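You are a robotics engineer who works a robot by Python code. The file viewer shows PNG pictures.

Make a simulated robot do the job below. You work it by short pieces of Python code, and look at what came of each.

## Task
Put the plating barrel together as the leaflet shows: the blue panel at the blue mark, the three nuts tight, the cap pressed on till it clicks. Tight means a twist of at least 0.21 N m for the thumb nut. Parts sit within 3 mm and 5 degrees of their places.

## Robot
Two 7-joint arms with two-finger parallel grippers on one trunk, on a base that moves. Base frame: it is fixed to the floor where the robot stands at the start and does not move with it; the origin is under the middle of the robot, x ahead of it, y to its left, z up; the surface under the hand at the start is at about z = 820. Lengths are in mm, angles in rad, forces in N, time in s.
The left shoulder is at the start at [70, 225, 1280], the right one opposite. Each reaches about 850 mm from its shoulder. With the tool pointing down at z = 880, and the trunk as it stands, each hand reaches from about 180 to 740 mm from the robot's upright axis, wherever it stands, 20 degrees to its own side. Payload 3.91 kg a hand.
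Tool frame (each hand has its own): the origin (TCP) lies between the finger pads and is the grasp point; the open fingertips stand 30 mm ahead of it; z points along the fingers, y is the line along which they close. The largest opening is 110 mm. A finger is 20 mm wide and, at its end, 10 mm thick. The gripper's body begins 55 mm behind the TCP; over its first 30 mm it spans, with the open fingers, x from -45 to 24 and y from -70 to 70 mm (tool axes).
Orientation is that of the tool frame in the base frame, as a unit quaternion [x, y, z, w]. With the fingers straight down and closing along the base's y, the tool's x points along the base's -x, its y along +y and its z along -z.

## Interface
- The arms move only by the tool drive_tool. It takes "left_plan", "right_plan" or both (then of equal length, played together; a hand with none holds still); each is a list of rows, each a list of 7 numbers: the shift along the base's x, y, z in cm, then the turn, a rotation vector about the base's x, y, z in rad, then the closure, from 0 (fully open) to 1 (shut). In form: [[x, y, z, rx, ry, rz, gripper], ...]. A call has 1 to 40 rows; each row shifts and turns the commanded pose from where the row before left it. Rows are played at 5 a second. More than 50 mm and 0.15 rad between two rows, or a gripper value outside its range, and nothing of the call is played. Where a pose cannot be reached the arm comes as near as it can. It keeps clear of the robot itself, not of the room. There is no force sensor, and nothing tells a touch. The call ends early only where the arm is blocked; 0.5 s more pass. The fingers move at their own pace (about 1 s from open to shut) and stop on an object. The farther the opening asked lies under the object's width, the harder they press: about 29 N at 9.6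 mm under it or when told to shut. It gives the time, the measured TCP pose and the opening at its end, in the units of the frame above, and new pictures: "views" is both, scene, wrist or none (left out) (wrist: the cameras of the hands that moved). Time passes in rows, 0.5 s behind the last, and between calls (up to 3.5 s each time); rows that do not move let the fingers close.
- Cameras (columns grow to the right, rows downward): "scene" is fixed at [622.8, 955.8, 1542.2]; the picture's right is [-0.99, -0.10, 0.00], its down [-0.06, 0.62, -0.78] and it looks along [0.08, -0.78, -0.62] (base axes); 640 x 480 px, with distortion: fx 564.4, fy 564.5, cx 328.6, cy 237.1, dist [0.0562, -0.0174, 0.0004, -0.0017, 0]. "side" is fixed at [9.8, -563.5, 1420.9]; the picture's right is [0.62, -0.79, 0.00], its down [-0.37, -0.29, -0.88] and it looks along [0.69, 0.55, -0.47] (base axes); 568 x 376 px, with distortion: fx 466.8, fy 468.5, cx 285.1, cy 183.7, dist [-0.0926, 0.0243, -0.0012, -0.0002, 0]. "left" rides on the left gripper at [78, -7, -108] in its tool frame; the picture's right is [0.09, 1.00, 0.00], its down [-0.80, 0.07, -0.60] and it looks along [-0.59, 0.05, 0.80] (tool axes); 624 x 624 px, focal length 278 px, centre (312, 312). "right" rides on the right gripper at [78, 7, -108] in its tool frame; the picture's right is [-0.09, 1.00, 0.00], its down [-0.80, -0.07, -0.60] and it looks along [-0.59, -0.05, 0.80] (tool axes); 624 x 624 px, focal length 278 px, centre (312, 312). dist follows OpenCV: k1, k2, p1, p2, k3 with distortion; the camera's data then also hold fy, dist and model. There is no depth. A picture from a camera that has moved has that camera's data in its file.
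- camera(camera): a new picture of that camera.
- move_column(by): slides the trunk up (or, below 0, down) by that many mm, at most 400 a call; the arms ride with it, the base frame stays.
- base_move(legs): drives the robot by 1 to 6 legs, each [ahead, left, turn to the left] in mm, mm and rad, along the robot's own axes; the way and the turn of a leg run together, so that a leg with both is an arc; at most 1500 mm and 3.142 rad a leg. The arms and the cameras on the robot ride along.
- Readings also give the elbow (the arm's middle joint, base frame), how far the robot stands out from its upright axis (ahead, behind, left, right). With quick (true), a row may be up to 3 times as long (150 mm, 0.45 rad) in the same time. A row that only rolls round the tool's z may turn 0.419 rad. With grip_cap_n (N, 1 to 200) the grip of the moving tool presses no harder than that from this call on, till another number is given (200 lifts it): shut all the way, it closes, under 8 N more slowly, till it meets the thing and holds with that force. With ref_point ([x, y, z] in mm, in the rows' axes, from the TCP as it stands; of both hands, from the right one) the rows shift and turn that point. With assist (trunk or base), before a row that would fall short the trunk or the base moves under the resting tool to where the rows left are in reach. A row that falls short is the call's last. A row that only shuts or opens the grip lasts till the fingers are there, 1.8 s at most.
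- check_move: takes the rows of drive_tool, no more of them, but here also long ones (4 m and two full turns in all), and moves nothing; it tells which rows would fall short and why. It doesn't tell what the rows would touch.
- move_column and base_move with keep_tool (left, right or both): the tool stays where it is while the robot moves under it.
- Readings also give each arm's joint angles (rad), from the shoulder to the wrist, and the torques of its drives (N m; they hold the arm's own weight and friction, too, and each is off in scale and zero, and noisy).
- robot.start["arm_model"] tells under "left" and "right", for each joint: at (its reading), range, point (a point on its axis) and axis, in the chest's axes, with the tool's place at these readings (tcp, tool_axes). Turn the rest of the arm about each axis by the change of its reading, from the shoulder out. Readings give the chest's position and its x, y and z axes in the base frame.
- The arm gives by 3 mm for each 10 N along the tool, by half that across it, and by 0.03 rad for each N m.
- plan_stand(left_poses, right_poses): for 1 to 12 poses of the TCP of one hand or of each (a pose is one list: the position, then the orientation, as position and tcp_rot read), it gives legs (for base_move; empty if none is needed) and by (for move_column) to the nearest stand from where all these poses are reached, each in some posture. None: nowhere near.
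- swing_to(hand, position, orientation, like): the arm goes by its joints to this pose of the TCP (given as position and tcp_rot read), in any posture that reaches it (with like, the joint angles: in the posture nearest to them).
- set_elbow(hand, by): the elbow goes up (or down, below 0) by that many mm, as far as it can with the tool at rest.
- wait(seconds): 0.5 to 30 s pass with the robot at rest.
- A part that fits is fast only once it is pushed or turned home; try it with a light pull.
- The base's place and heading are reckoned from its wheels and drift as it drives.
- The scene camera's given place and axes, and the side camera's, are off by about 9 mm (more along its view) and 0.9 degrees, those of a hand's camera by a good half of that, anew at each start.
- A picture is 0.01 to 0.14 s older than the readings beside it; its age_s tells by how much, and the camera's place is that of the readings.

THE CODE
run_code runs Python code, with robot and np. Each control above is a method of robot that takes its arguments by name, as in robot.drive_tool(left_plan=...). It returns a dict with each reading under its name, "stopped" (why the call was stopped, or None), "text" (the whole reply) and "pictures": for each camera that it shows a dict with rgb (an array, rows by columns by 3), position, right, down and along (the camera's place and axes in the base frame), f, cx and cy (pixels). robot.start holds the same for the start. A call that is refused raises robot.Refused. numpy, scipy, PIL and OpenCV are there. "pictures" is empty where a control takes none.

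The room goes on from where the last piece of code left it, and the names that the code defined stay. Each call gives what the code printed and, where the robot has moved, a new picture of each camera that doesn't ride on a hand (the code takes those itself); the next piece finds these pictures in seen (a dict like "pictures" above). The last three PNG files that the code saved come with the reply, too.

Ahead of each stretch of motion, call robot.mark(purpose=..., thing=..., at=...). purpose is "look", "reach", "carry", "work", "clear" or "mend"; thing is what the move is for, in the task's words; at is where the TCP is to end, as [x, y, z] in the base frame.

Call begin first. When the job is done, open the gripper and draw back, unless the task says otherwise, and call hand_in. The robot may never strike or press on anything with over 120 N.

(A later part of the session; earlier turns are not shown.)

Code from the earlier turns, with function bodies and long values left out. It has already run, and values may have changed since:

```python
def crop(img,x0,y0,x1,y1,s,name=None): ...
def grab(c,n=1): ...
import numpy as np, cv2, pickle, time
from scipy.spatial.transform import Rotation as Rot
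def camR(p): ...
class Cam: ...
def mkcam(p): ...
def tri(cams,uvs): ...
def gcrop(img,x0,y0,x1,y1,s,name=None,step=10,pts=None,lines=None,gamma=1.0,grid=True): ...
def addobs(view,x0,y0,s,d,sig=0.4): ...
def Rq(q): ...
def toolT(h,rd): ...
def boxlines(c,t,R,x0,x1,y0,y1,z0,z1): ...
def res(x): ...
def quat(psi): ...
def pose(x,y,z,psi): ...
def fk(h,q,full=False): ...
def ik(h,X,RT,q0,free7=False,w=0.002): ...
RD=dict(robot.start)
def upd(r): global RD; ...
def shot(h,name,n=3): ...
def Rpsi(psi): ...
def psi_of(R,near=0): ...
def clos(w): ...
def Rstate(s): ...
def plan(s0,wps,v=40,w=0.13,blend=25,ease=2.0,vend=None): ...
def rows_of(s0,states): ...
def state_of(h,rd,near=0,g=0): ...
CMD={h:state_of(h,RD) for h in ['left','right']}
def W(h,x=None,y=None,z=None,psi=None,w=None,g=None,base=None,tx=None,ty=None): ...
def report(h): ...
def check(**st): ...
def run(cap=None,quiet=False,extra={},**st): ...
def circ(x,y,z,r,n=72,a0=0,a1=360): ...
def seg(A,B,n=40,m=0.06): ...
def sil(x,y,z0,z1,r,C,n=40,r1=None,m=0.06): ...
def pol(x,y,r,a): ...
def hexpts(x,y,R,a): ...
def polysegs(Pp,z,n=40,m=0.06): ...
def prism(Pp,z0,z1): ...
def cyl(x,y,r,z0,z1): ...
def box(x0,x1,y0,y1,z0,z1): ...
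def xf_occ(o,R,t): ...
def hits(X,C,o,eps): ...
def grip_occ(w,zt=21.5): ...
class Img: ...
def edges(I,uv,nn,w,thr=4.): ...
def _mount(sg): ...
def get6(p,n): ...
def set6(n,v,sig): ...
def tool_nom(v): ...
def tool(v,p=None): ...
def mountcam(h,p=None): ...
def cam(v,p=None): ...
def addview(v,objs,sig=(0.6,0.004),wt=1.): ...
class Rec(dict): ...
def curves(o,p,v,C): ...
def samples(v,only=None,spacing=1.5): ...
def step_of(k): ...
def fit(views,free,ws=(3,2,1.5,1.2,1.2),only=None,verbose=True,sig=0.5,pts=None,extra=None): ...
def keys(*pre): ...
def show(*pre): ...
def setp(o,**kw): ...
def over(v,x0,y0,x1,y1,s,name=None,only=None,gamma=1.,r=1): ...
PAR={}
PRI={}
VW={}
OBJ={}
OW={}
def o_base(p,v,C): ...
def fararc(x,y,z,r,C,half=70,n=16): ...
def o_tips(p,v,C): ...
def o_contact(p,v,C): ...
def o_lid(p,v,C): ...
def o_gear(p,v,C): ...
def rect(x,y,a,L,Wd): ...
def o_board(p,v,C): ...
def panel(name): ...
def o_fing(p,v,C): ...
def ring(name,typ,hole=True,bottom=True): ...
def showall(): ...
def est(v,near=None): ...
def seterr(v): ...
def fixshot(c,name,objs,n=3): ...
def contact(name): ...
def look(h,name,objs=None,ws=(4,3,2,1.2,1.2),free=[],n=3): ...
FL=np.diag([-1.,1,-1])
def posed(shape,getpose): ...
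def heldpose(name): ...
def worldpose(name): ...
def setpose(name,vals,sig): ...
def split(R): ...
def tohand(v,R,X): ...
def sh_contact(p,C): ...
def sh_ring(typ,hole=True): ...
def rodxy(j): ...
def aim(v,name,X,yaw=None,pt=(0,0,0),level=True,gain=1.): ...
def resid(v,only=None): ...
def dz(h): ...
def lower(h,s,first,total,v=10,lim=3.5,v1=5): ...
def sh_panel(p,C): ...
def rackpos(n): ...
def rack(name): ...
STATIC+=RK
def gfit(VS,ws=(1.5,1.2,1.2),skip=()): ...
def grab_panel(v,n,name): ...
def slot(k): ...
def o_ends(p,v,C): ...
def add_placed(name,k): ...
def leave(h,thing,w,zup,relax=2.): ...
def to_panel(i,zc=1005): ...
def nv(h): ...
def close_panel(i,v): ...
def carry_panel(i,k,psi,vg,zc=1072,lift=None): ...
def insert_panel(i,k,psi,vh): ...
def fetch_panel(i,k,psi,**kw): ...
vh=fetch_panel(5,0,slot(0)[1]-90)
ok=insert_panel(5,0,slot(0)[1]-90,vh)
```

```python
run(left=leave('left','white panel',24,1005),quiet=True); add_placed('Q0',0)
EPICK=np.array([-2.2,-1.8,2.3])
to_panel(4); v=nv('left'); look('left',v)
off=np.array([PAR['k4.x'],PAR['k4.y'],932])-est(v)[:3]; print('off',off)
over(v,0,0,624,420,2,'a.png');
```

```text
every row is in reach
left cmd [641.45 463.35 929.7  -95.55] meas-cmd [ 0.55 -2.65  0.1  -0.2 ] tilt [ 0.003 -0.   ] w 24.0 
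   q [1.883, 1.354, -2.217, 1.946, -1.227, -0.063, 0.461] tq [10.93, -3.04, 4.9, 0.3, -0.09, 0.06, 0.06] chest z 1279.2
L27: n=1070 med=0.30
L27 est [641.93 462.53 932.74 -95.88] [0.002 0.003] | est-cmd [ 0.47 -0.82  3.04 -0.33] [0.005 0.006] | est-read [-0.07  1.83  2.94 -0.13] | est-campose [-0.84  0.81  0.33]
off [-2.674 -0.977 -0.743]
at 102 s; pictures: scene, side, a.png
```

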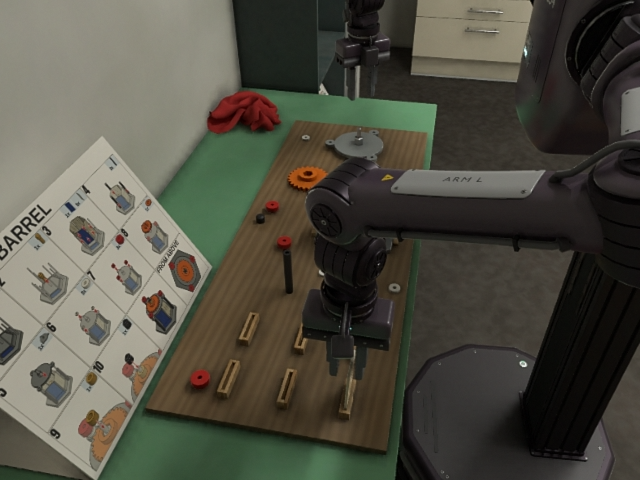

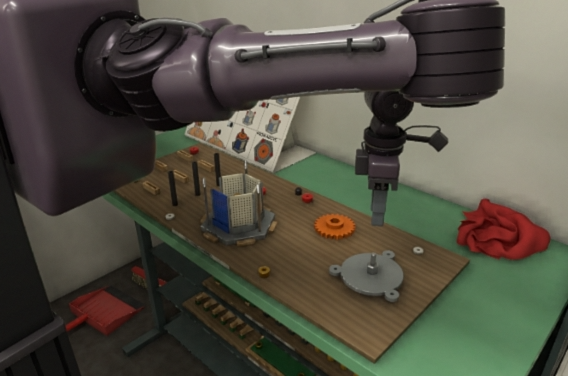

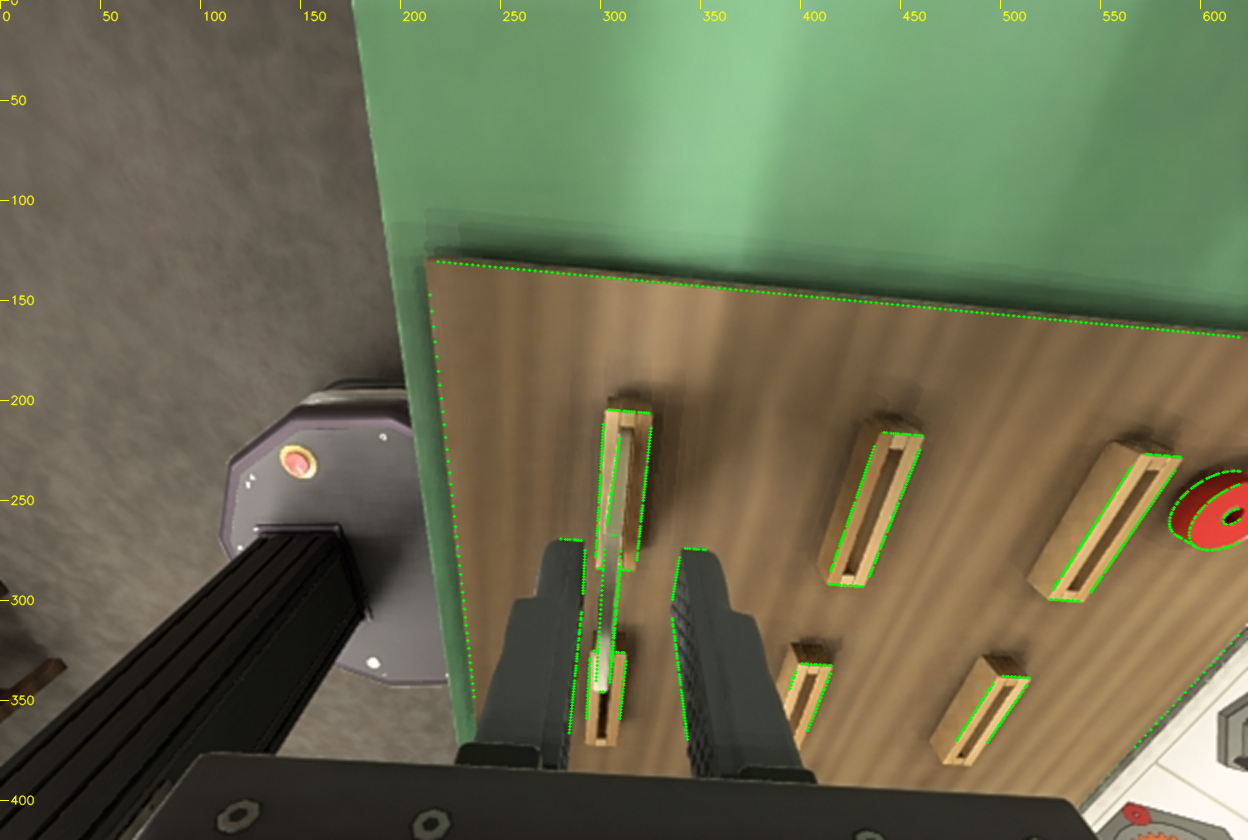

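```python
vg=close_panel(4,v)
vh=carry_panel(4,1,slot(1)[1]-270,vg,lift=[W('left',z=1000),W('left',640,350,1066,-115)])
```

```text
grip 3.3
L28: n=856 med=0.31
L28 est [639.22 461.35 932.83 -95.83] [0.002 0.002] | est-cmd [ 0.44 -1.03  3.13 -0.28] [0.005 0.004] | est-read [ 0.32  0.25  2.63 -0.08] | est-campose [-0.4  -0.65  0.28]
from rack [ -0.004   0.176 -92.021   0.002  -0.002  -3.137]
L28: n=70 med=0.17
hP4 x=-0.17(0.61) y=0.31(0.18) z=-92.00(0.30) a=0.0021(0.0020) b=-0.0001(0.0060) c=3.1403(0.0032)
every row is in reach
left cmd [ 635.01  118.49 1037.42 -155.58] meas-cmd [ 0.69 -0.99  0.28 -0.04] tilt [-0.003  0.004] w 3.3 
   q [2.063, 0.326, -1.991, 2.047, -1.131, 0.3, 0.546] tq [16.13, 2.12, 4.24, -2.35, -0.15, 0.05, -0.01] chest z 1279.0
L29: n=2980 med=0.29
L29 est [ 634.89  116.01 1038.64 -155.72] [-0.002  0.002] | est-cmd [-0.12 -2.48  1.21 -0.14] [0.001 0.002] | est-read [-0.81 -1.49  0.94 -0.1 ] | est-campose [-0.48  0.32 -0.1 ]
L28: n=70 med=0.20 | L29: n=116 med=0.18
hP4 x=-0.59(0.27) y=-0.01(0.06) z=-91.97(0.30) a=-0.0013(0.0009) b=0.0037(0.0028) c=3.1379(0.0021)
part at [635.2  116.08 946.67] tilt [ 0.001 -0.   ] yaw 24.07 -> off [-2.49  1.11 -3.67] dyaw 0.35
at 108 s; pictures: scene, side, a.png, b.png
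```

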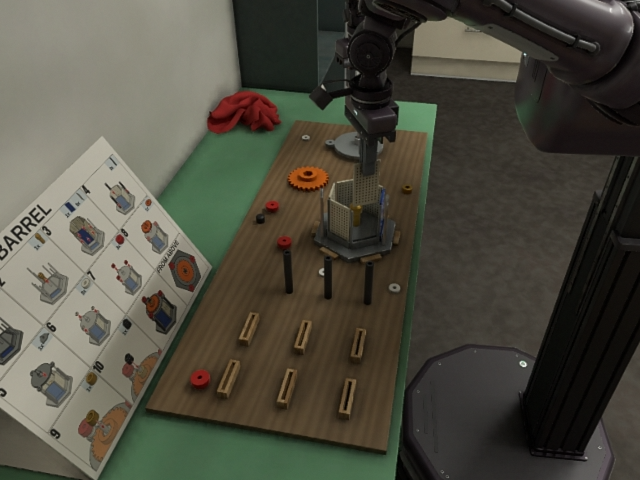

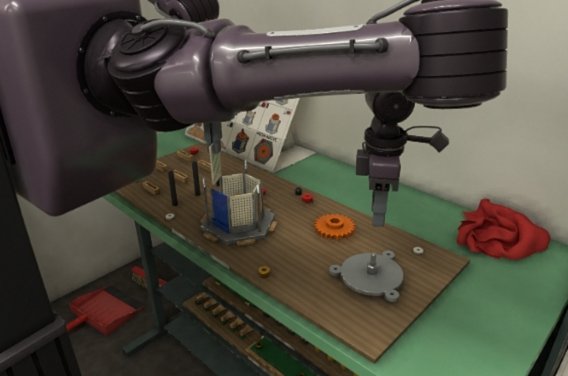

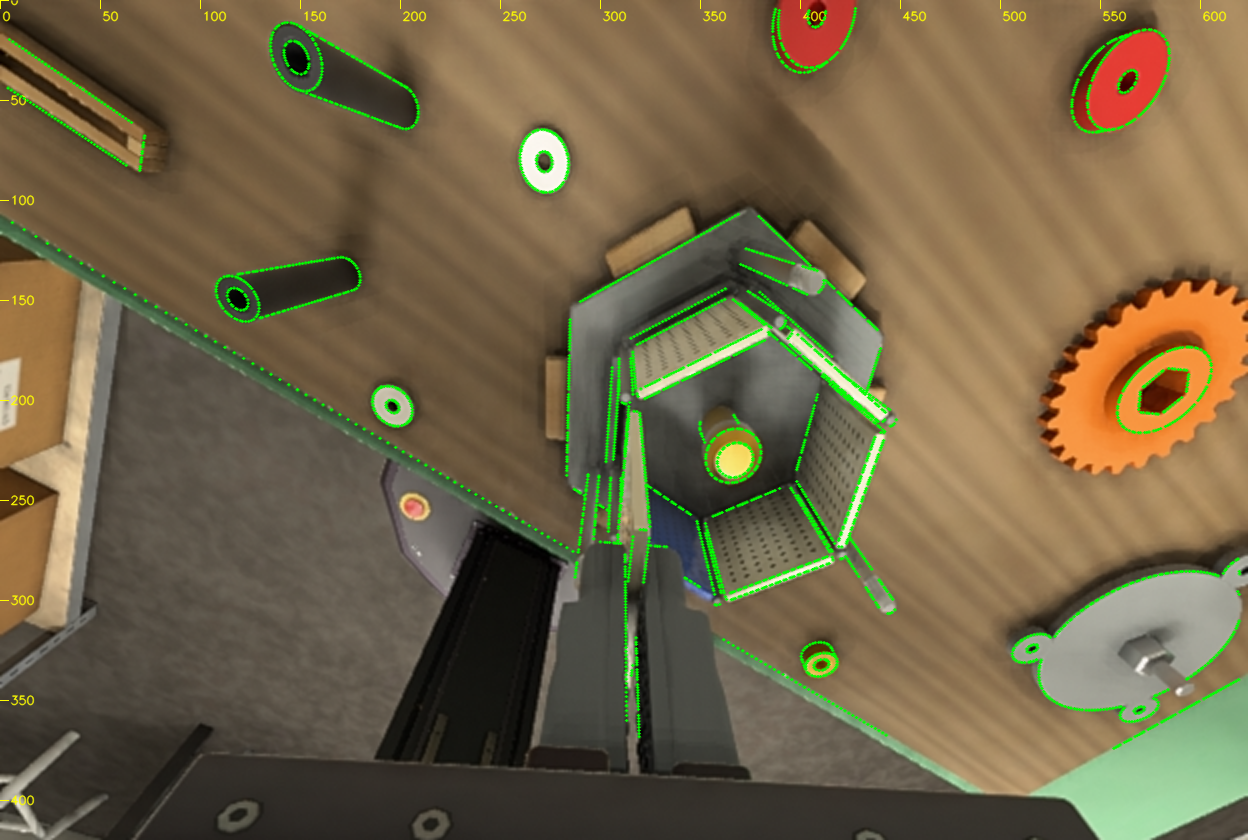

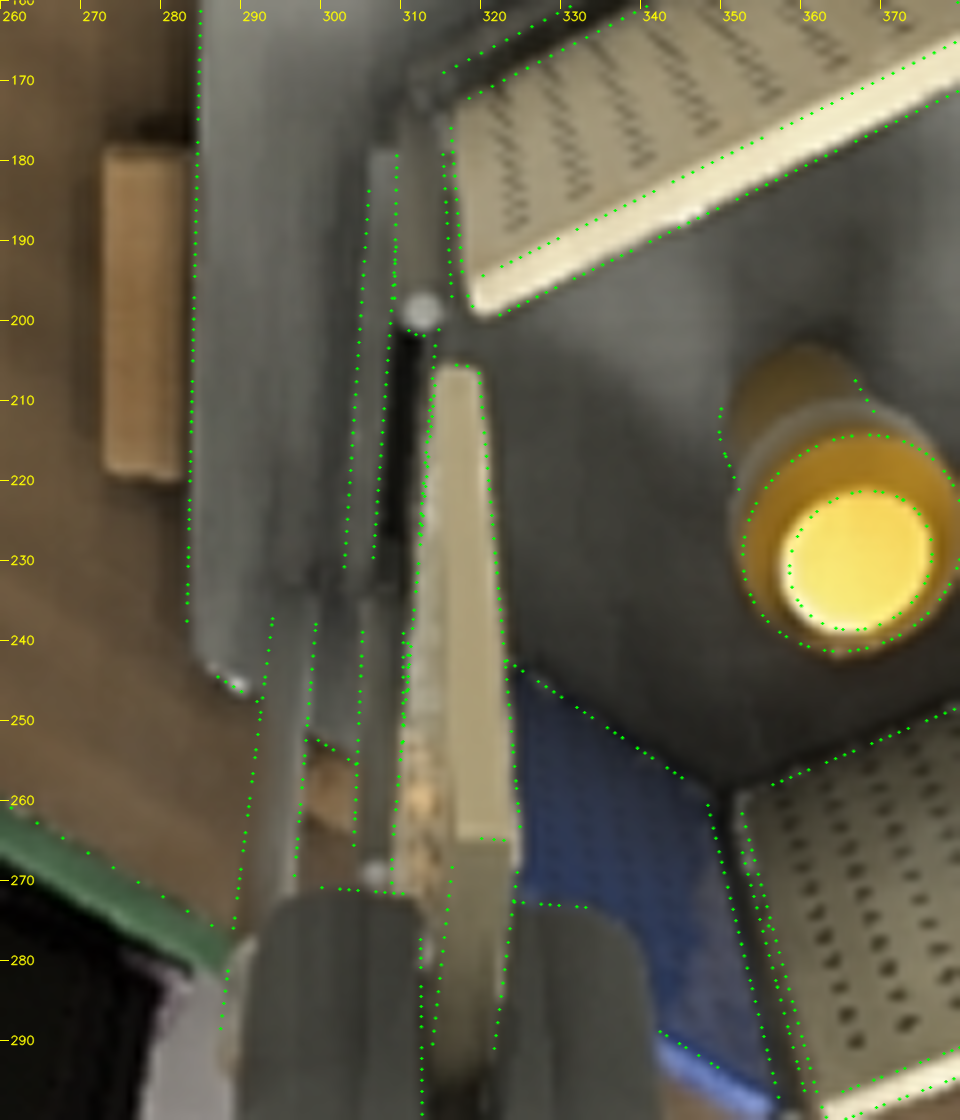

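```python
old={k:PAR[k] for k in ['B.x','B.y','B.yaw']}
for vv in ['L4','L9','L14','L19','L24','L29']:
    fit([vv],keys(vv)+list(old),ws=(1.5,1.2),only=[o for o in VW[vv]['objs'] if o[0] not in 'Qhf']); print([round(PAR[k]-old[k],2) for k in old])
    if vv!='L29': PAR.update(old)
ok=insert_panel(4,1,slot(1)[1]-270,vh); print(ok)
```

```text
L4: n=1875 med=0.17
[np.float64(0.23), np.float64(0.05), np.float64(-0.08)]
L9: n=2260 med=0.20
[np.float64(0.28), np.float64(0.04), np.float64(-0.02)]
L14: n=1649 med=0.20
[np.float64(0.16), np.float64(0.07), np.float64(0.05)]
L19: n=2099 med=0.21
[np.float64(0.31), np.float64(-0.01), np.float64(0.07)]
L24: n=2092 med=0.21
[np.float64(0.21), np.float64(0.03), np.float64(0.06)]
L29: n=2279 med=0.24
[np.float64(0.51), np.float64(0.06), np.float64(0.1)]
part at [635.4  116.02 946.76] tilt [0.001 0.001] yaw 24.08 -> off [-2.26  1.19 -3.76] dyaw 0.44
L30: n=2401 med=0.33
L30 est [ 633.31  119.    964.7  -155.44] [ 0.001 -0.001] | est-cmd [ 0.65 -0.75  2.45 -0.3 ] [0.005 0.   ] | est-read [-0.39  0.2   1.7  -0.27] | est-campose [-0.45 -0.28 -0.01]
part at [633.9  119.36 872.73] tilt [ 0.004 -0.004] yaw 24.34 -> off [-0.76 -2.15 -3.14] dyaw 0.17
after first: dz 0.89 [15.86, 0.95, 4.56, -0.99, 0.12, 0.28, 0.04]
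left cmd [ 631.9   117.6   939.61 -154.97] meas-cmd [-0.4  -1.2   3.89 -0.32] tilt [ 0.003 -0.004] w 3.3 
   q [1.868, 0.248, -2.133, 1.972, -1.018, 0.079, 0.527] tq [14.09, 1.22, 3.78, -0.12, 0.33, 0.36, 0.04] chest z 1279.4
L31: n=2114 med=0.33
L31 est [ 632.    116.97  944.21 -155.46] [ 0.002 -0.002] | est-cmd [ 0.1  -0.62  4.6  -0.48] [ 0.006 -0.001] | est-read [ 0.5   0.57  0.71 -0.17] | est-campose [ 0.33  0.75 -0.73]
part at [632.73 117.41 852.25] tilt [ 0.005 -0.005] yaw 24.33 -> off [ 0.41 -0.2  -0.53] dyaw 0.19
True
at 112 s; pictures: scene, side, b.png
```

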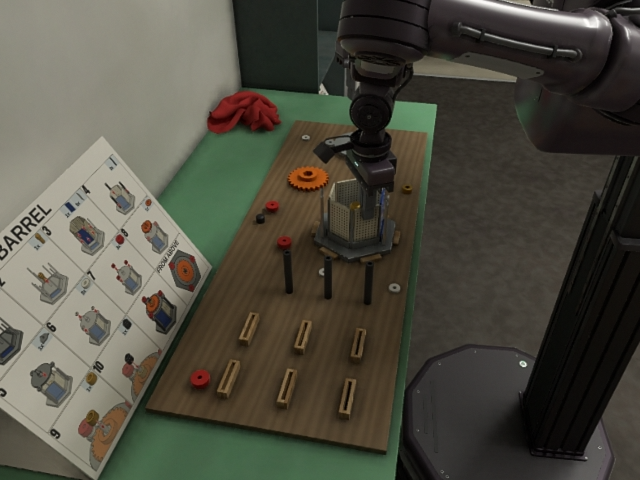

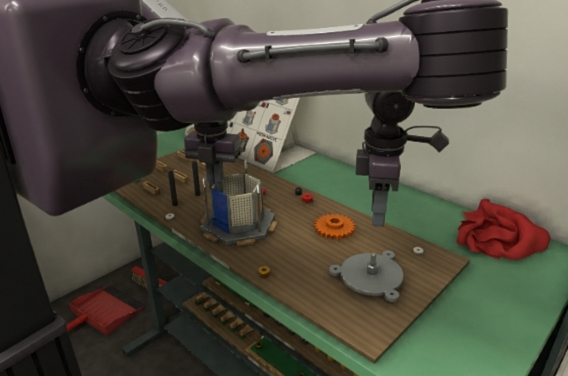

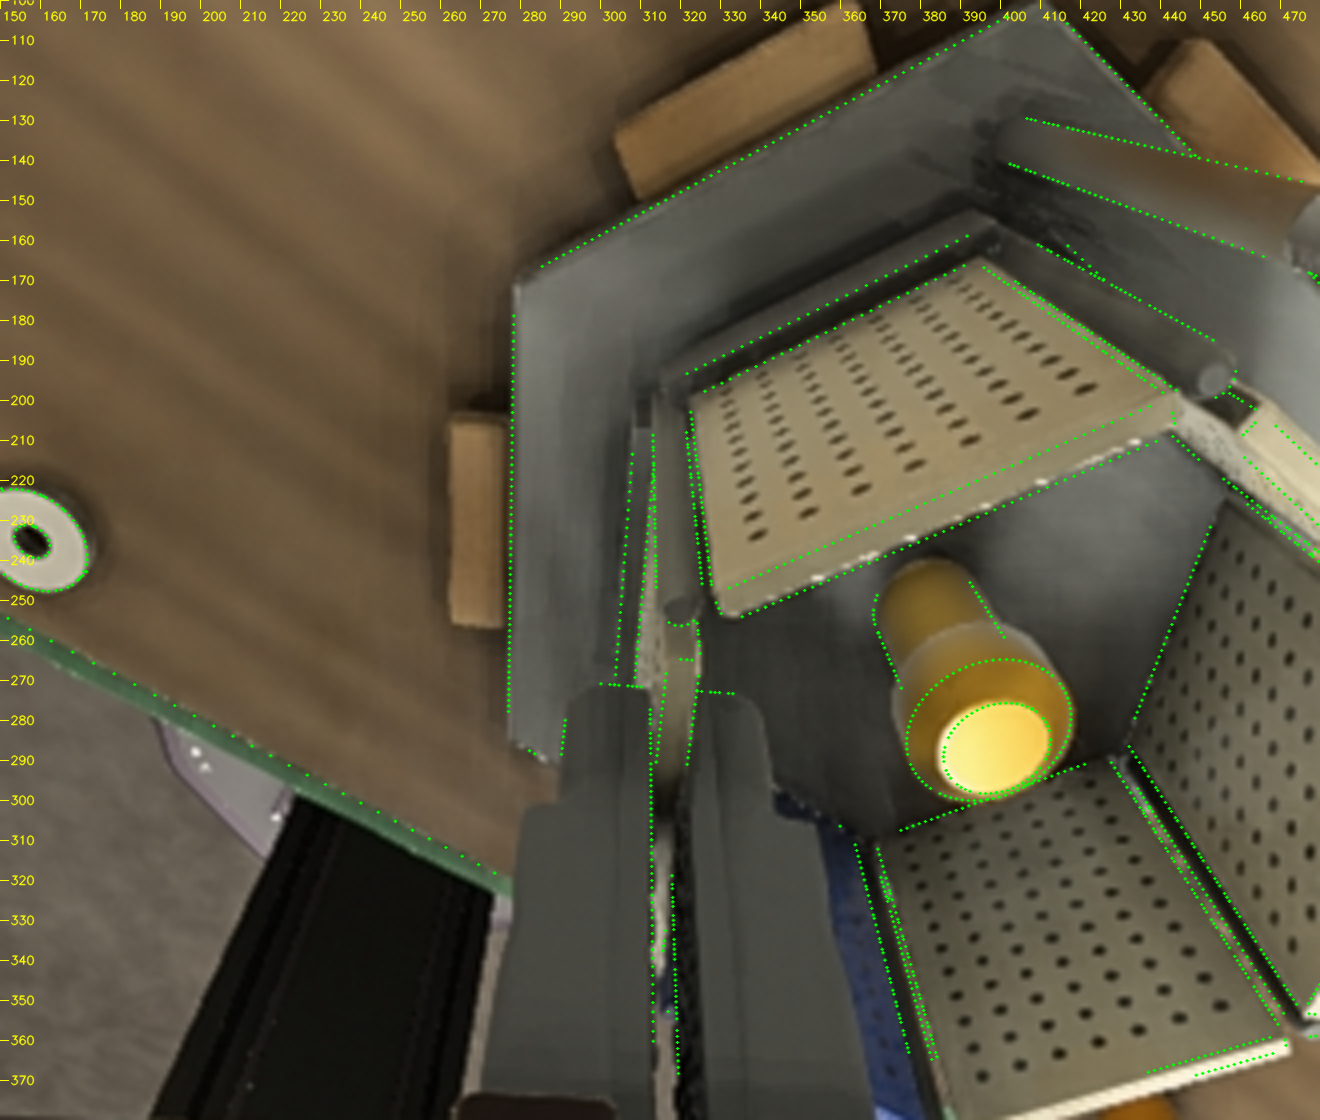

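```python
VS=['scene','side','L0','R0','L1','R1','R2','R3','R4','R6','R10','L2','L3','L4','L9','L14','L19','L24','L12','L17']
gfit(VS,skip=['hP1','hP2','hP3','hP4','hP5','hP6']); print(PAR['zb'],PAR['zt']); show('B','left','right','St','Wt','Nt','s1','s2','s3','Dt','D')
def lookB(h,objs,free=[]):
    """look, with the base's place free to shift a little"""
    v=nv(h); look_quiet(h,v,objs)
    for k,s in (('B.x',.3),('B.y',.3),('B.yaw',.15)): PRI[k]=(PAR[k],s)
    fit([v],keys(v)+['B.x','B.y','B.yaw']+free,ws=(2,1.2,1.2)); seterr(v); print('B',[round(PAR[k],2) for k in('B.x','B.y','B.yaw')]); return v
def look_quiet(h,v,objs):
    shot(h,v,3); addview(v,objs+['fing'],sig=(1,0.004)); fit([v],keys(v),ws=(4,3,2),verbose=False)
run(left=leave('left','white panel',24,1005),quiet=True); add_placed('Q1',1)
def to_part(h,n,thing,psi,w,z,E,zc=1005,zpre=None,via=[],tilt=(0,0),stop=None):
    x,y=PAR[n+'.x']-E[0],PAR[n+'.y']-E[1]
    robot.mark(purpose='reach',thing=thing,at=[PAR[n+'.x'],PAR[n+'.y'],z])
    b=W(h,x,y,zpre or z+55,psi,w=w,tx=tilt[0],ty=tilt[1])
    wp=([W(h,z=zc)] if zc else [])+via+[b,W(h,base=b,z=(stop or z)-E[2])]
    st=plan(CMD[h],wp,v=40,blend=([15] if zc else [])+[40]*len(via)+[22],ease=3)
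    r=robot.check_move(**{h+'_plan':rows_of(CMD[h],st)}); print(r['text']); assert 'every row' in r['text']
    run(**{h:st})
to_part('left','s3','sleeve',-155.6,34,934,[-1.3,-1.4,2.3],zpre=990,tilt=(-0.003,-0.002))
v=nv('left'); look('left',v,free=keys('s3')); show('s3')
print('off',np.array([PAR['s3.x'],PAR['s3.y'],934])-est(v)[:3])
over(v,0,0,624,420,2,'a.png');
```

```text
scene: n=2407 med=0.16 | side: n=1936 med=0.23 | L0: n=1014 med=0.20 | R0: n=2111 med=0.13 | L1: n=3013 med=0.17 | R1: n=2062 med=0.13 | R2: n=1576 med=0.18 | R3: n=876 med=0.15 | R4: n=1359 med=0.20 | R6: n=2254 med=0.22 | R10: n=1136 med=0.18 | L2: n=1588 med=0.16 | L3: n=1191 med=0.15 | L4: n=2088 med=0.19 | L9: n=2611 med=0.20 | L14: n=2111 med=0.20 | L19: n=2655 med=0.19 | L24: n=2753 med=0.19 | L12: n=1210 med=0.21 | L17: n=1233 med=0.22
841.7436461439225 21.896862025242903
B x=652.72(0.22) y=74.01(0.22) yaw=24.45(0.05) hf=10.92(0.06) hw=27.77(0.06) Rf=86.29(0.08) ao=53.76(0.05) ag=50.07(0.05) ai=44.60(0.04) Rp=55.75(0.05) rp=2.59(0.01) hp=98.55(0.13) Rr=69.21(0.06) rr=2.94(0.01) rt=2.94(0.01) hr=127.86(0.14) rn=3.91(0.05) hn=55.50(3.00) sl=48.60(0.09)
left x=-1.65(0.05) y=-1.12(0.26) z=-0.82(0.27) a=0.0005(0.0009) b=-0.0003(0.0004) c=0.0048(0.0003) f=-0.0000(0.0003)
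right x=1.80(0.12) y=0.20(0.26) z=-3.12(0.26) a=0.0058(0.0012) b=-0.0007(0.0008) c=0.0044(0.0004) f=-0.0001(0.0004)
St h=90.36(0.11) r=6.65(0.01) ri=3.30(0.04)
Wt h=4.92(0.07) r=10.08(0.02) ri=3.23(0.03)
Nt h=15.00(0.07) r=13.59(0.02) ri=3.21(0.03) t=9.19(0.09)
s1 x=620.45(0.25) y=257.27(0.25)
s2 x=689.85(0.24) y=250.57(0.25)
s3 x=759.33(0.25) y=243.82(0.25)
Dt h=15.56(0.09) r=59.56(0.06) Re=69.25(0.08) re=12.40(0.03) ri=3.41(0.03)
D x=666.37(0.36) y=-259.37(0.40) yaw=-0.08(0.05)
every row is in reach
left cmd [ 760.63  245.22  931.7  -155.6 ] meas-cmd [ 0.07 -0.32  1.6  -0.27] tilt [-0.     0.002] w 33.9 
   q [1.834, 0.499, -2.232, 1.634, -1.025, 0.197, -0.037] tq [19.92, 0.29, 4.45, -1.49, -0.06, -0.04, 0.08] chest z 1280.6
L32: n=1282 med=0.24
L32 est [ 760.06  243.52  936.3  -155.95] [0.001 0.006] | est-cmd [-0.57 -1.7   4.6  -0.35] [0.004 0.008] | est-read [-0.64 -1.38  3.   -0.08] | est-campose [-0.44 -0.32  1.53]
s3 x=759.38(0.07) y=243.84(0.07)
off [-0.688  0.32  -2.299]
at 115 s; pictures: scene, side, a.png
```

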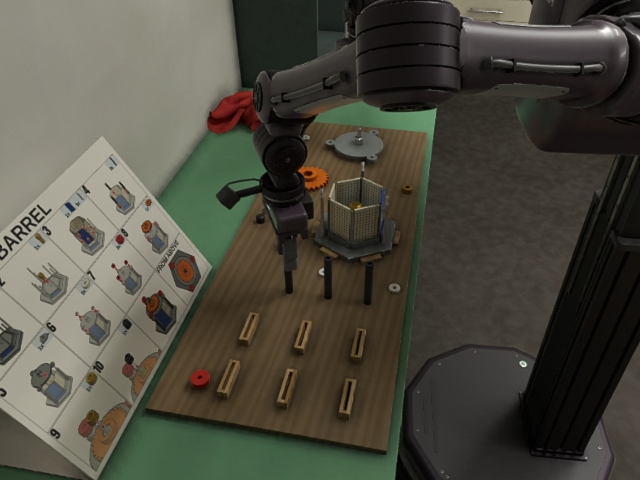

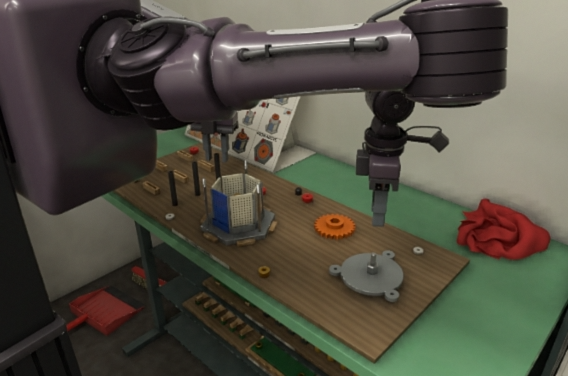

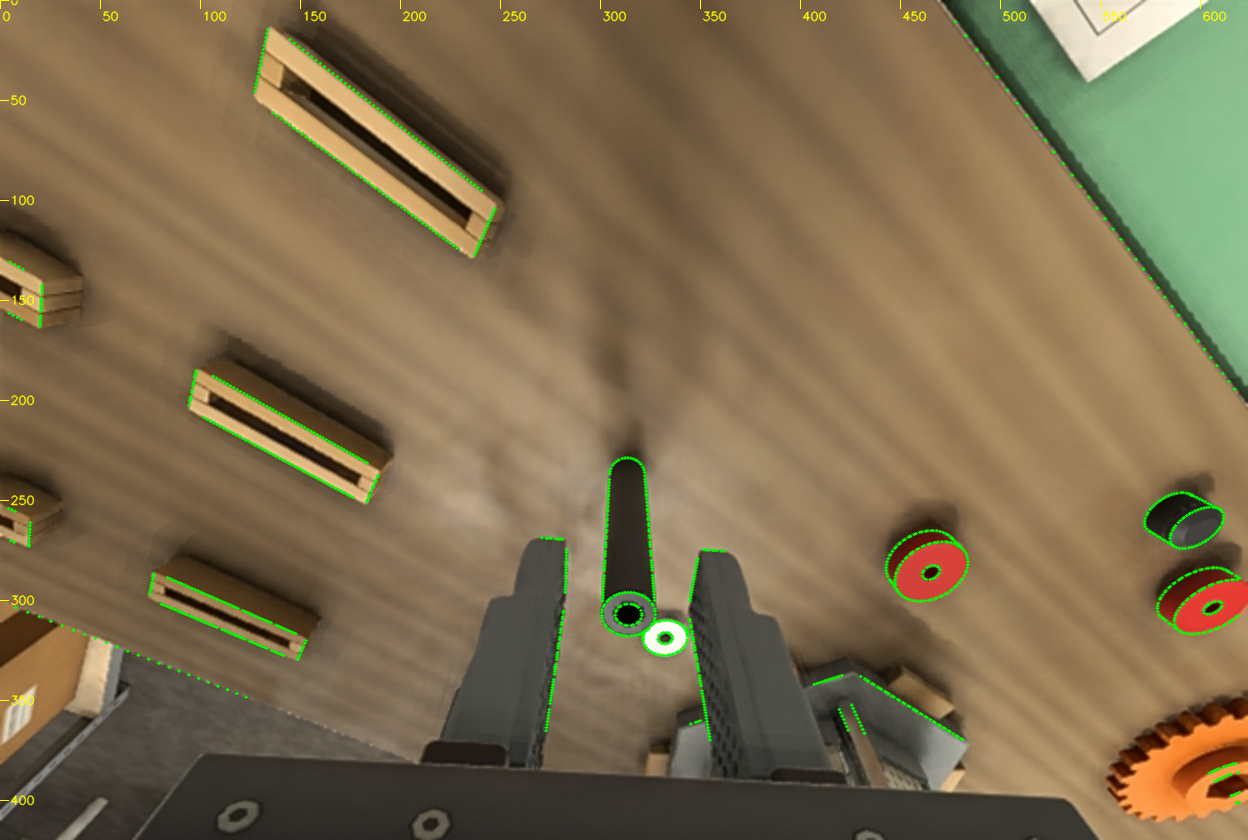

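```python
def close_on(h,n,v,wpre,cap,shape,wexp,z=None,sig=[.6,.4,.3,.01,.01,.01],yaw=0.):
    off=np.array([PAR[n+'.x'],PAR[n+'.y']])-est(v)[:2]; assert np.abs(off).max()<4.5
    s=W(h,CMD[h][0]+off[0],CMD[h][1]+off[1],w=wpre)
    if z is not None: s[2]+=z-est(v)[2]
    run(quiet=True,cap=cap,**{h:[s,s,W(h,base=s,g=1)]}); w=RD[h+'_grip_width']; print('grip',w); assert abs(w-wexp)<2
    STATIC.remove(n); v=nv(h); look(h,v); hn='h'+n
    d=tohand(v,Rot.from_euler('z',yaw,degrees=True).as_matrix(),np.array([PAR[n+'.x'],PAR[n+'.y'],PAR['zb']])); print('from board',d)
    setpose(hn,d,[2,2,sig[2]]+sig[3:]); OBJ[hn]=posed(shape,heldpose(hn)); VW[v]['objs'].append(hn)
    fit([v],keys(hn),only=[hn],ws=(3,2,1.2,1.2)); show(hn); setpose(hn,get6(PAR,hn),sig); return v
def carry_to(h,hn,vg,thing,X,psi,zc,E,zend,gap=5,via=None,tilt=(None,None),v=36,crop=(260,180,380,340,7)):
    x,y=np.array(X[:2])-E[:2]-(Rpsi(psi)@FL@get6(PAR,hn)[:3])[:2]; zh=X[2]+gap-PAR[hn+'.z']-E[2]
    robot.mark(purpose='carry',thing=thing,at=[X[0],X[1],zend-PAR[hn+'.z']])
    w=[W(h,z=zc-4)] if via is None else via
    b=W(h,x,y,max(zc,zh+6),psi,tx=tilt[0],ty=tilt[1])
    st=plan(CMD[h],w+[b,W(h,base=b,z=zh)],v=v,blend=[40]*len(w)+[10],ease=4)
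    r=robot.check_move(**{h+'_plan':rows_of(CMD[h],st)}); print(r['text']); assert 'every row' in r['text']
    run(**{h:st}); vv=lookB(h,STATIC+[hn],keys(hn)); show(hn)
    over(vv,0,0,624,420,2,'a.png'); over(vv,*crop,'b.png'); return vv
vg=close_on('left','s3',v,22,25,sh_ring('St'),12.5)
ztop=PAR['zb']+PAR['B.hr']
vh=carry_to('left','hs3',vg,'sleeve',np.r_[rodxy(0),ztop],-155.6,1078,np.array([-1.5,-1.7,3.]),PAR['zb']+PAR['B.hf'],gap=6)
s=aim(vh,'hs3',np.r_[rodxy(0),ztop+2])
```

```text
grip 12.8
L33: n=1114 med=0.24
L33 est [ 759.55  243.87  935.47 -155.97] [-0.002 -0.002] | est-cmd [-0.39 -1.67  3.77 -0.37] [ 0.001 -0.   ] | est-read [-0.15  0.07  1.07 -0.1 ] | est-campose [-0.21  0.24  1.4 ]
from board [  0.265  -0.32  -93.729  -0.003  -0.001   2.722]
L33: n=135 med=0.20
hs3 x=0.36(0.17) y=0.22(0.08) z=-93.44(0.27) a=0.0044(0.0013) b=-0.0014(0.0020) c=2.7222(0.0100)
every row is in reach
left cmd [ 717.47  104.7  1066.04 -155.6 ] meas-cmd [-2.07 -3.8   1.26 -0.16] tilt [ 0.001 -0.004] w 12.8 
   q [2.035, 0.244, -1.967, 1.716, -1.232, 0.4, 0.302] tq [18.15, 2.57, 4.66, -2.96, -0.06, -0.04, 0.07] chest z 1281.6
L34: n=2562 med=0.23
L34 est [ 716.74  101.71 1069.57 -155.89] [ 0.003 -0.001] | est-cmd [-0.73 -3.    3.53 -0.29] [0.006 0.001] | est-read [ 1.34  0.81  2.27 -0.13] | est-campose [0.83 1.02 1.23]
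B [np.float64(652.93), np.float64(73.94), np.float64(24.35)]
hs3 x=-0.04(0.16) y=0.01(0.08) z=-93.58(0.28) a=0.0039(0.0014) b=0.0026(0.0019) c=2.7222(0.0100)
part at [716.86 102.   975.99] tilt [ 0.001 -0.005] yaw 0.08 -> off [-0.87  0.48 -4.39] dyaw 0.0
at 120 s; pictures: scene, side, a.png, b.png
```

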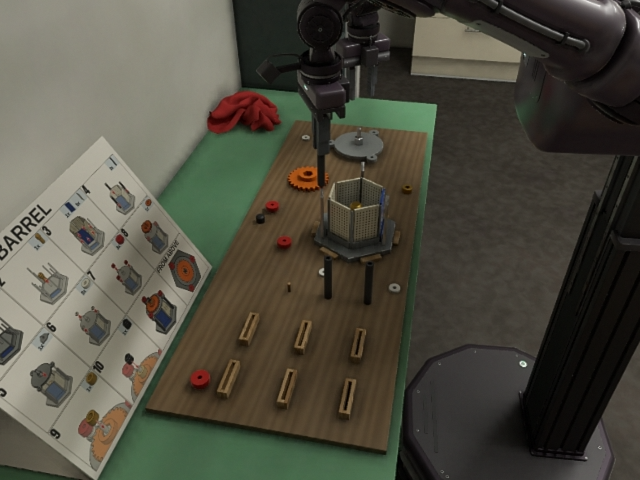

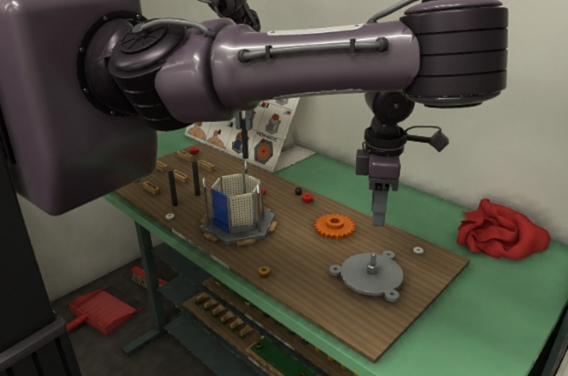

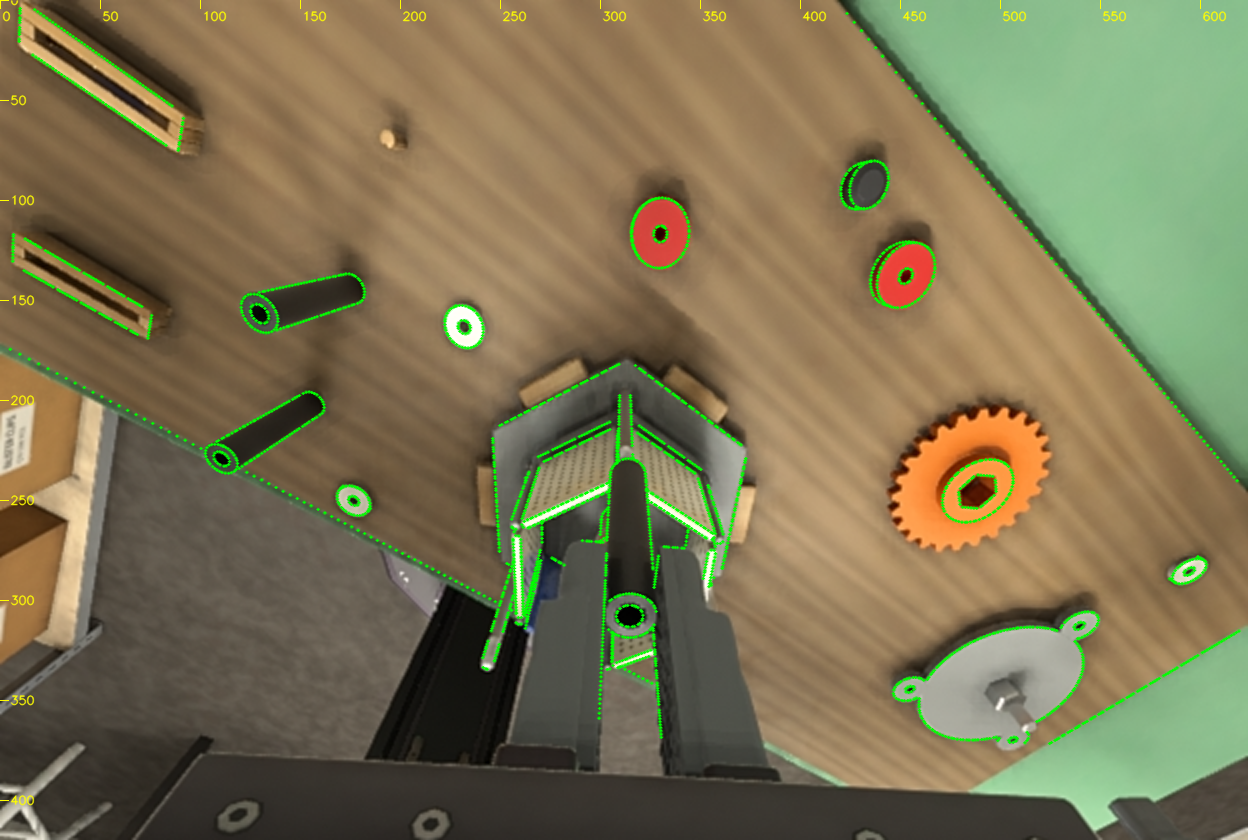

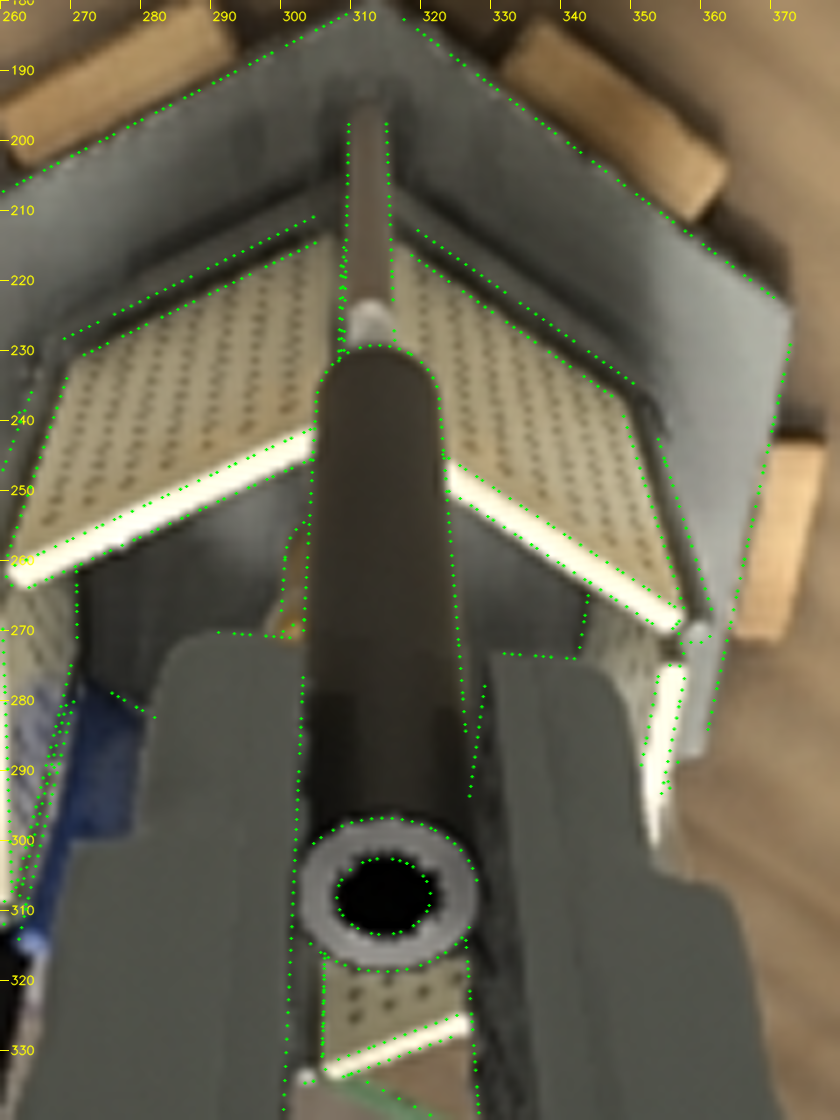

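```python
def offxy(v,hn,X):
    R,t=heldpose(hn)(PAR,v); return np.asarray(X)[:2]-t[:2], t[2]-X[2]
def servo(h,hn,v,target,gaps=(3,1.8,1.2),tol=0.35,yaw=None,level=True,objs=None,free=[]):
    for i,g in enumerate(gaps):
        X=np.array(target()); o,gap=offxy(v,hn,X)
        if np.linalg.norm(o)<tol and i>0: break
        s=aim(v,hn,X+[0,0,min(g,gap)],yaw=None if yaw is None else yaw(),level=level and i==0)
        run(quiet=True,**{h:[s]}); v=lookB(h,(STATIC if objs is None else objs)+[hn],free)
    X=np.array(target()); s=aim(v,hn,X,yaw=None if yaw is None else yaw(),level=False); o,gap=offxy(v,hn,X)
    if np.linalg.norm(o)<0.25: s[:2]=CMD[h][:2]
    return v,s,np.linalg.norm(o)
def put_sleeve(n,j,vh):
    hn='h'+n; zt_=PAR['zb']+PAR['B.hr']
    v,s,o=servo('left',hn,vh,lambda:np.r_[rodxy(j),zt_]); assert o<0.8
    e=dz('left'); ok=lower('left',s,7,PAR['B.hr']-PAR['B.hf']+1.5,v=18,lim=max(e,1.)+3)
    v=lookB('left',STATIC+[hn]); aim(v,hn,np.r_[rodxy(j),PAR['zb']+PAR['B.hf']],level=False)
    over(v,150,100,480,380,4,'b.png'); return ok,v
ok,v=put_sleeve('s3',0,vh); print(ok)
```

```text
part at [716.86 102.   975.99] tilt [ 0.001 -0.005] yaw 0.08 -> off [-0.87  0.48 -3.39] dyaw 0.0
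L35: n=2546 med=0.22
L35 est [ 715.5   102.5  1065.87 -155.95] [0.003 0.003] | est-cmd [-1.56 -2.74  3.22 -0.35] [0.006 0.   ] | est-read [-0.3  -1.    1.67 -0.07] | est-campose [0.6  0.55 0.21]
B [np.float64(652.96), np.float64(73.99), np.float64(24.35)]
part at [715.26 102.77 972.29] tilt [ 0.    -0.001] yaw 0.02 -> off [ 0.76 -0.25 -0.89] dyaw 0.0
L36: n=2509 med=0.21
L36 est [ 716.66  102.43 1064.94 -155.93] [0.003 0.007] | est-cmd [-1.16 -2.55  3.17 -0.33] [0.007 0.004] | est-read [-0.24 -0.77  1.44 -0.06] | est-campose [-0.1  -0.79  0.15]
B [np.float64(652.86), np.float64(73.96), np.float64(24.33)]
part at [716.04 102.76 971.36] tilt [0.001 0.003] yaw 0.04 -> off [-0.11 -0.3  -1.75] dyaw 0.0
after first: dz 0.39 [18.17, 2.54, 4.88, -2.75, -0.06, -0.04, 0.08]
left cmd [ 717.71  104.69  941.57 -155.6 ] meas-cmd [-1.21 -2.49  3.03 -0.28] tilt [0.001 0.004] w 12.7 
   q [1.803, 0.185, -2.103, 1.628, -1.068, 0.201, 0.284] tq [15.81, 1.71, 3.14, -1.86, -0.13, -0.03, -0.02] chest z 1280.5
L37: n=1910 med=0.21
L37 est [ 716.5   102.44  946.79 -155.94] [0.004 0.004] | est-cmd [-1.2  -2.24  5.22 -0.34] [0.007 0.001] | est-read [ 0.    0.24  2.19 -0.06] | est-campose [-0.63 -0.35  0.5 ]
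B [np.float64(653.03), np.float64(74.04), np.float64(24.46)]
part at [716.15 102.78 853.21] tilt [0.001 0.   ] yaw 0.03 -> off [-0.12 -0.08 -0.55] dyaw 0.0
True
at 124 s; pictures: scene, side, b.png
```

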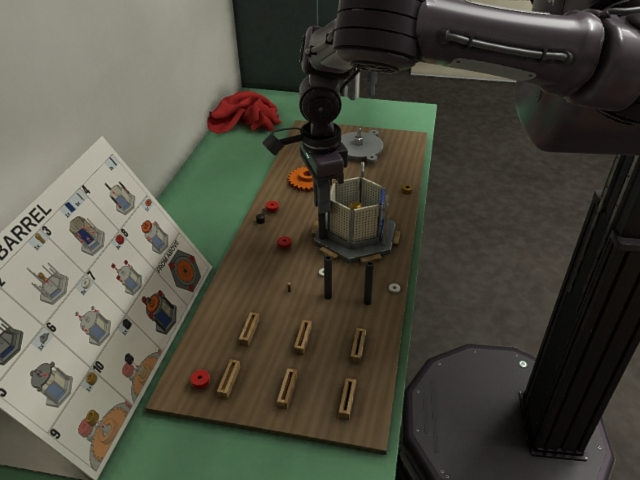

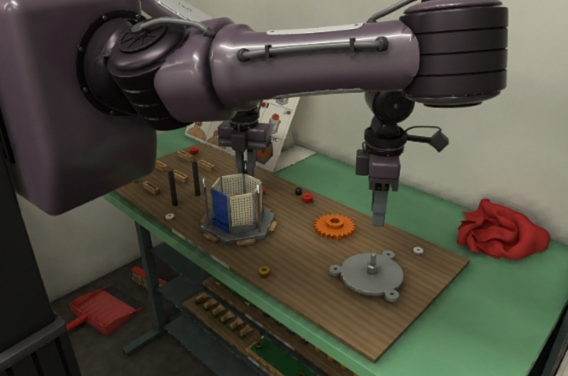

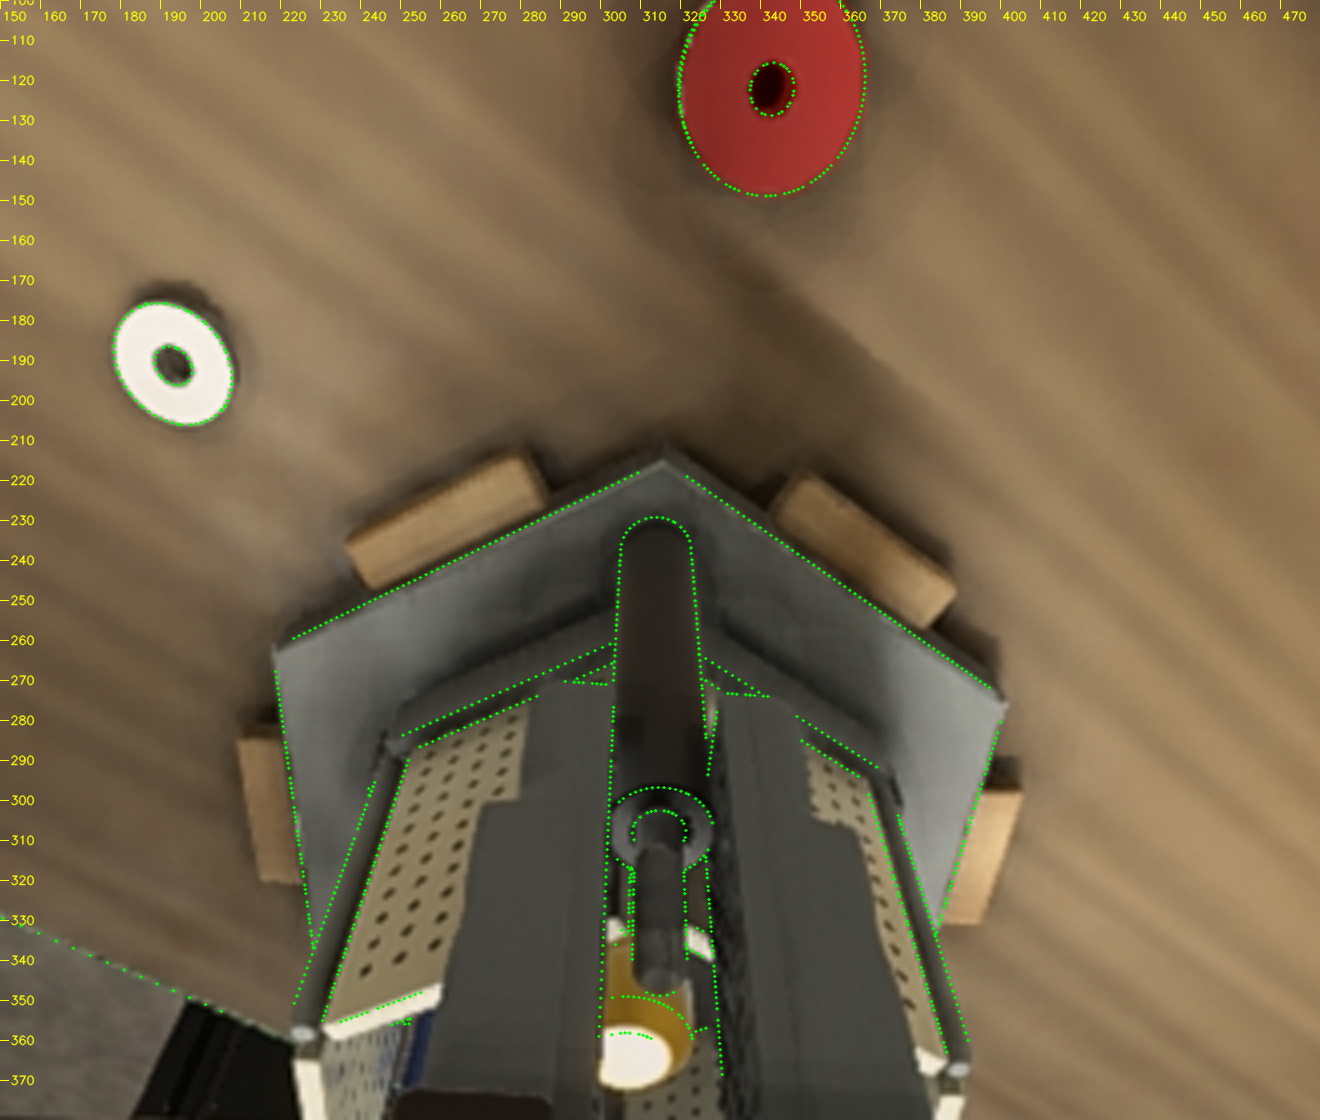

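```python
def add_ring(name,typ,xy,z,sig=[.5,.5,1,.01,.01,.01],hole=True):
    setpose(name,[xy[0],xy[1],z,0,0,0],sig); OBJ[name]=posed(sh_ring(typ,hole),worldpose(name)); STATIC.append(name); OW[name]=0.3
def check_part(h,n,z):
    v=nv(h); old=np.array([PAR[n+'.x'],PAR[n+'.y']]); look(h,v,free=keys(n)); new=np.array([PAR[n+'.x'],PAR[n+'.y']])
    s=VW[v]['S'][n]; m=np.median(np.abs(s['off'][s['ok']])); print('moved',new-old,'off',np.r_[new,z]-est(v)[:3],'fit',round(m,2),round(s['ok'].mean(),2))
    if np.abs(new-old).max()>1 or m>0.55 or s['ok'].mean()<0.7: over(v,0,0,624,420,2,'a.png'); raise Exception('look first')
    return v
run(left=leave('left','sleeve',30,1005),quiet=True); add_ring('pS0','St',rodxy(0),PAR['B.hf']+.3)
to_part('left','s2','sleeve',-95.6,34,935,[-1.,-1.5,3.6],zpre=990,tilt=(-0.003,-0.002))
v=check_part('left','s2',935)
vg=close_on('left','s2',v,22,25,sh_ring('St'),12.7)
vh=carry_to('left','hs2',vg,'sleeve',np.r_[rodxy(2),ztop],-95.6,1078,np.array([-1.5,-1.7,3.2]),PAR['zb']+PAR['B.hf'],gap=6,tilt=(-0.003,0))
s=aim(vh,'hs2',np.r_[rodxy(2),ztop+2])
```

```text
every row is in reach
left cmd [690.85 252.07 931.4  -95.6 ] meas-cmd [-2.55 -1.77  2.3  -0.24] tilt [-0.003 -0.003] w 33.5 
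   q [1.772, 0.689, -2.098, 1.913, -1.141, 0.014, 1.086] tq [16.56, -0.33, 4.83, -0.65, -0.13, 0.02, 0.04] chest z 1279.1
L38: n=1030 med=0.21
L38 est [689.1  250.05 935.21 -95.79] [-0.001  0.002] | est-cmd [-1.75 -2.02  3.81 -0.19] [0.002 0.004] | est-read [ 0.8  -0.25  1.51  0.05] | est-campose [ 1.3  -0.01  0.75]
moved [ 0.072 -0.053] off [ 0.821  0.468 -0.21 ] fit 0.19 0.99
grip 13.0
L39: n=815 med=0.23
L39 est [690.48 251.17 934.66 -95.79] [0.001 0.005] | est-cmd [-1.19 -1.38  3.26 -0.19] [0.004 0.007] | est-read [ 0.58 -0.93  2.06 -0.04] | est-campose [-0.79 -0.7   0.98]
from board [  0.724  -0.039 -92.916   0.005  -0.      1.672]
L39: n=126 med=0.18
hs2 x=0.41(0.16) y=-0.21(0.09) z=-92.79(0.28) a=-0.0027(0.0015) b=0.0007(0.0022) c=1.6719(0.0100)
every row is in reach
left cmd [ 648.09    7.24 1065.19  -95.6 ] meas-cmd [-0.39 -1.34  0.21 -0.15] tilt [-0.001  0.004] w 13.0 
   q [2.021, -0.002, -1.85, 1.712, -1.229, 0.407, 1.621] tq [16.51, 3.96, 4.77, -3.06, -0.11, 0.08, 0.04] chest z 1280.2
L40: n=2444 med=0.28
L40 est [ 646.87    5.74 1067.7   -95.83] [0.002 0.003] | est-cmd [-1.22 -1.5   2.51 -0.23] [0.004 0.003] | est-read [-0.83 -0.16  2.3  -0.07] | est-campose [ 0.31  1.46 -1.37]
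B [np.float64(653.12), np.float64(74.11), np.float64(24.58)]
hs2 x=0.38(0.16) y=-0.17(0.07) z=-92.62(0.28) a=-0.0023(0.0014) b=-0.0015(0.0021) c=1.6719(0.0100)
part at [646.44   5.52 975.09] tilt [0.    0.005] yaw -0.03 -> off [ 0.15 -0.32 -3.48] dyaw 0.0
at 133 s; pictures: scene, side, a.png, b.png
```

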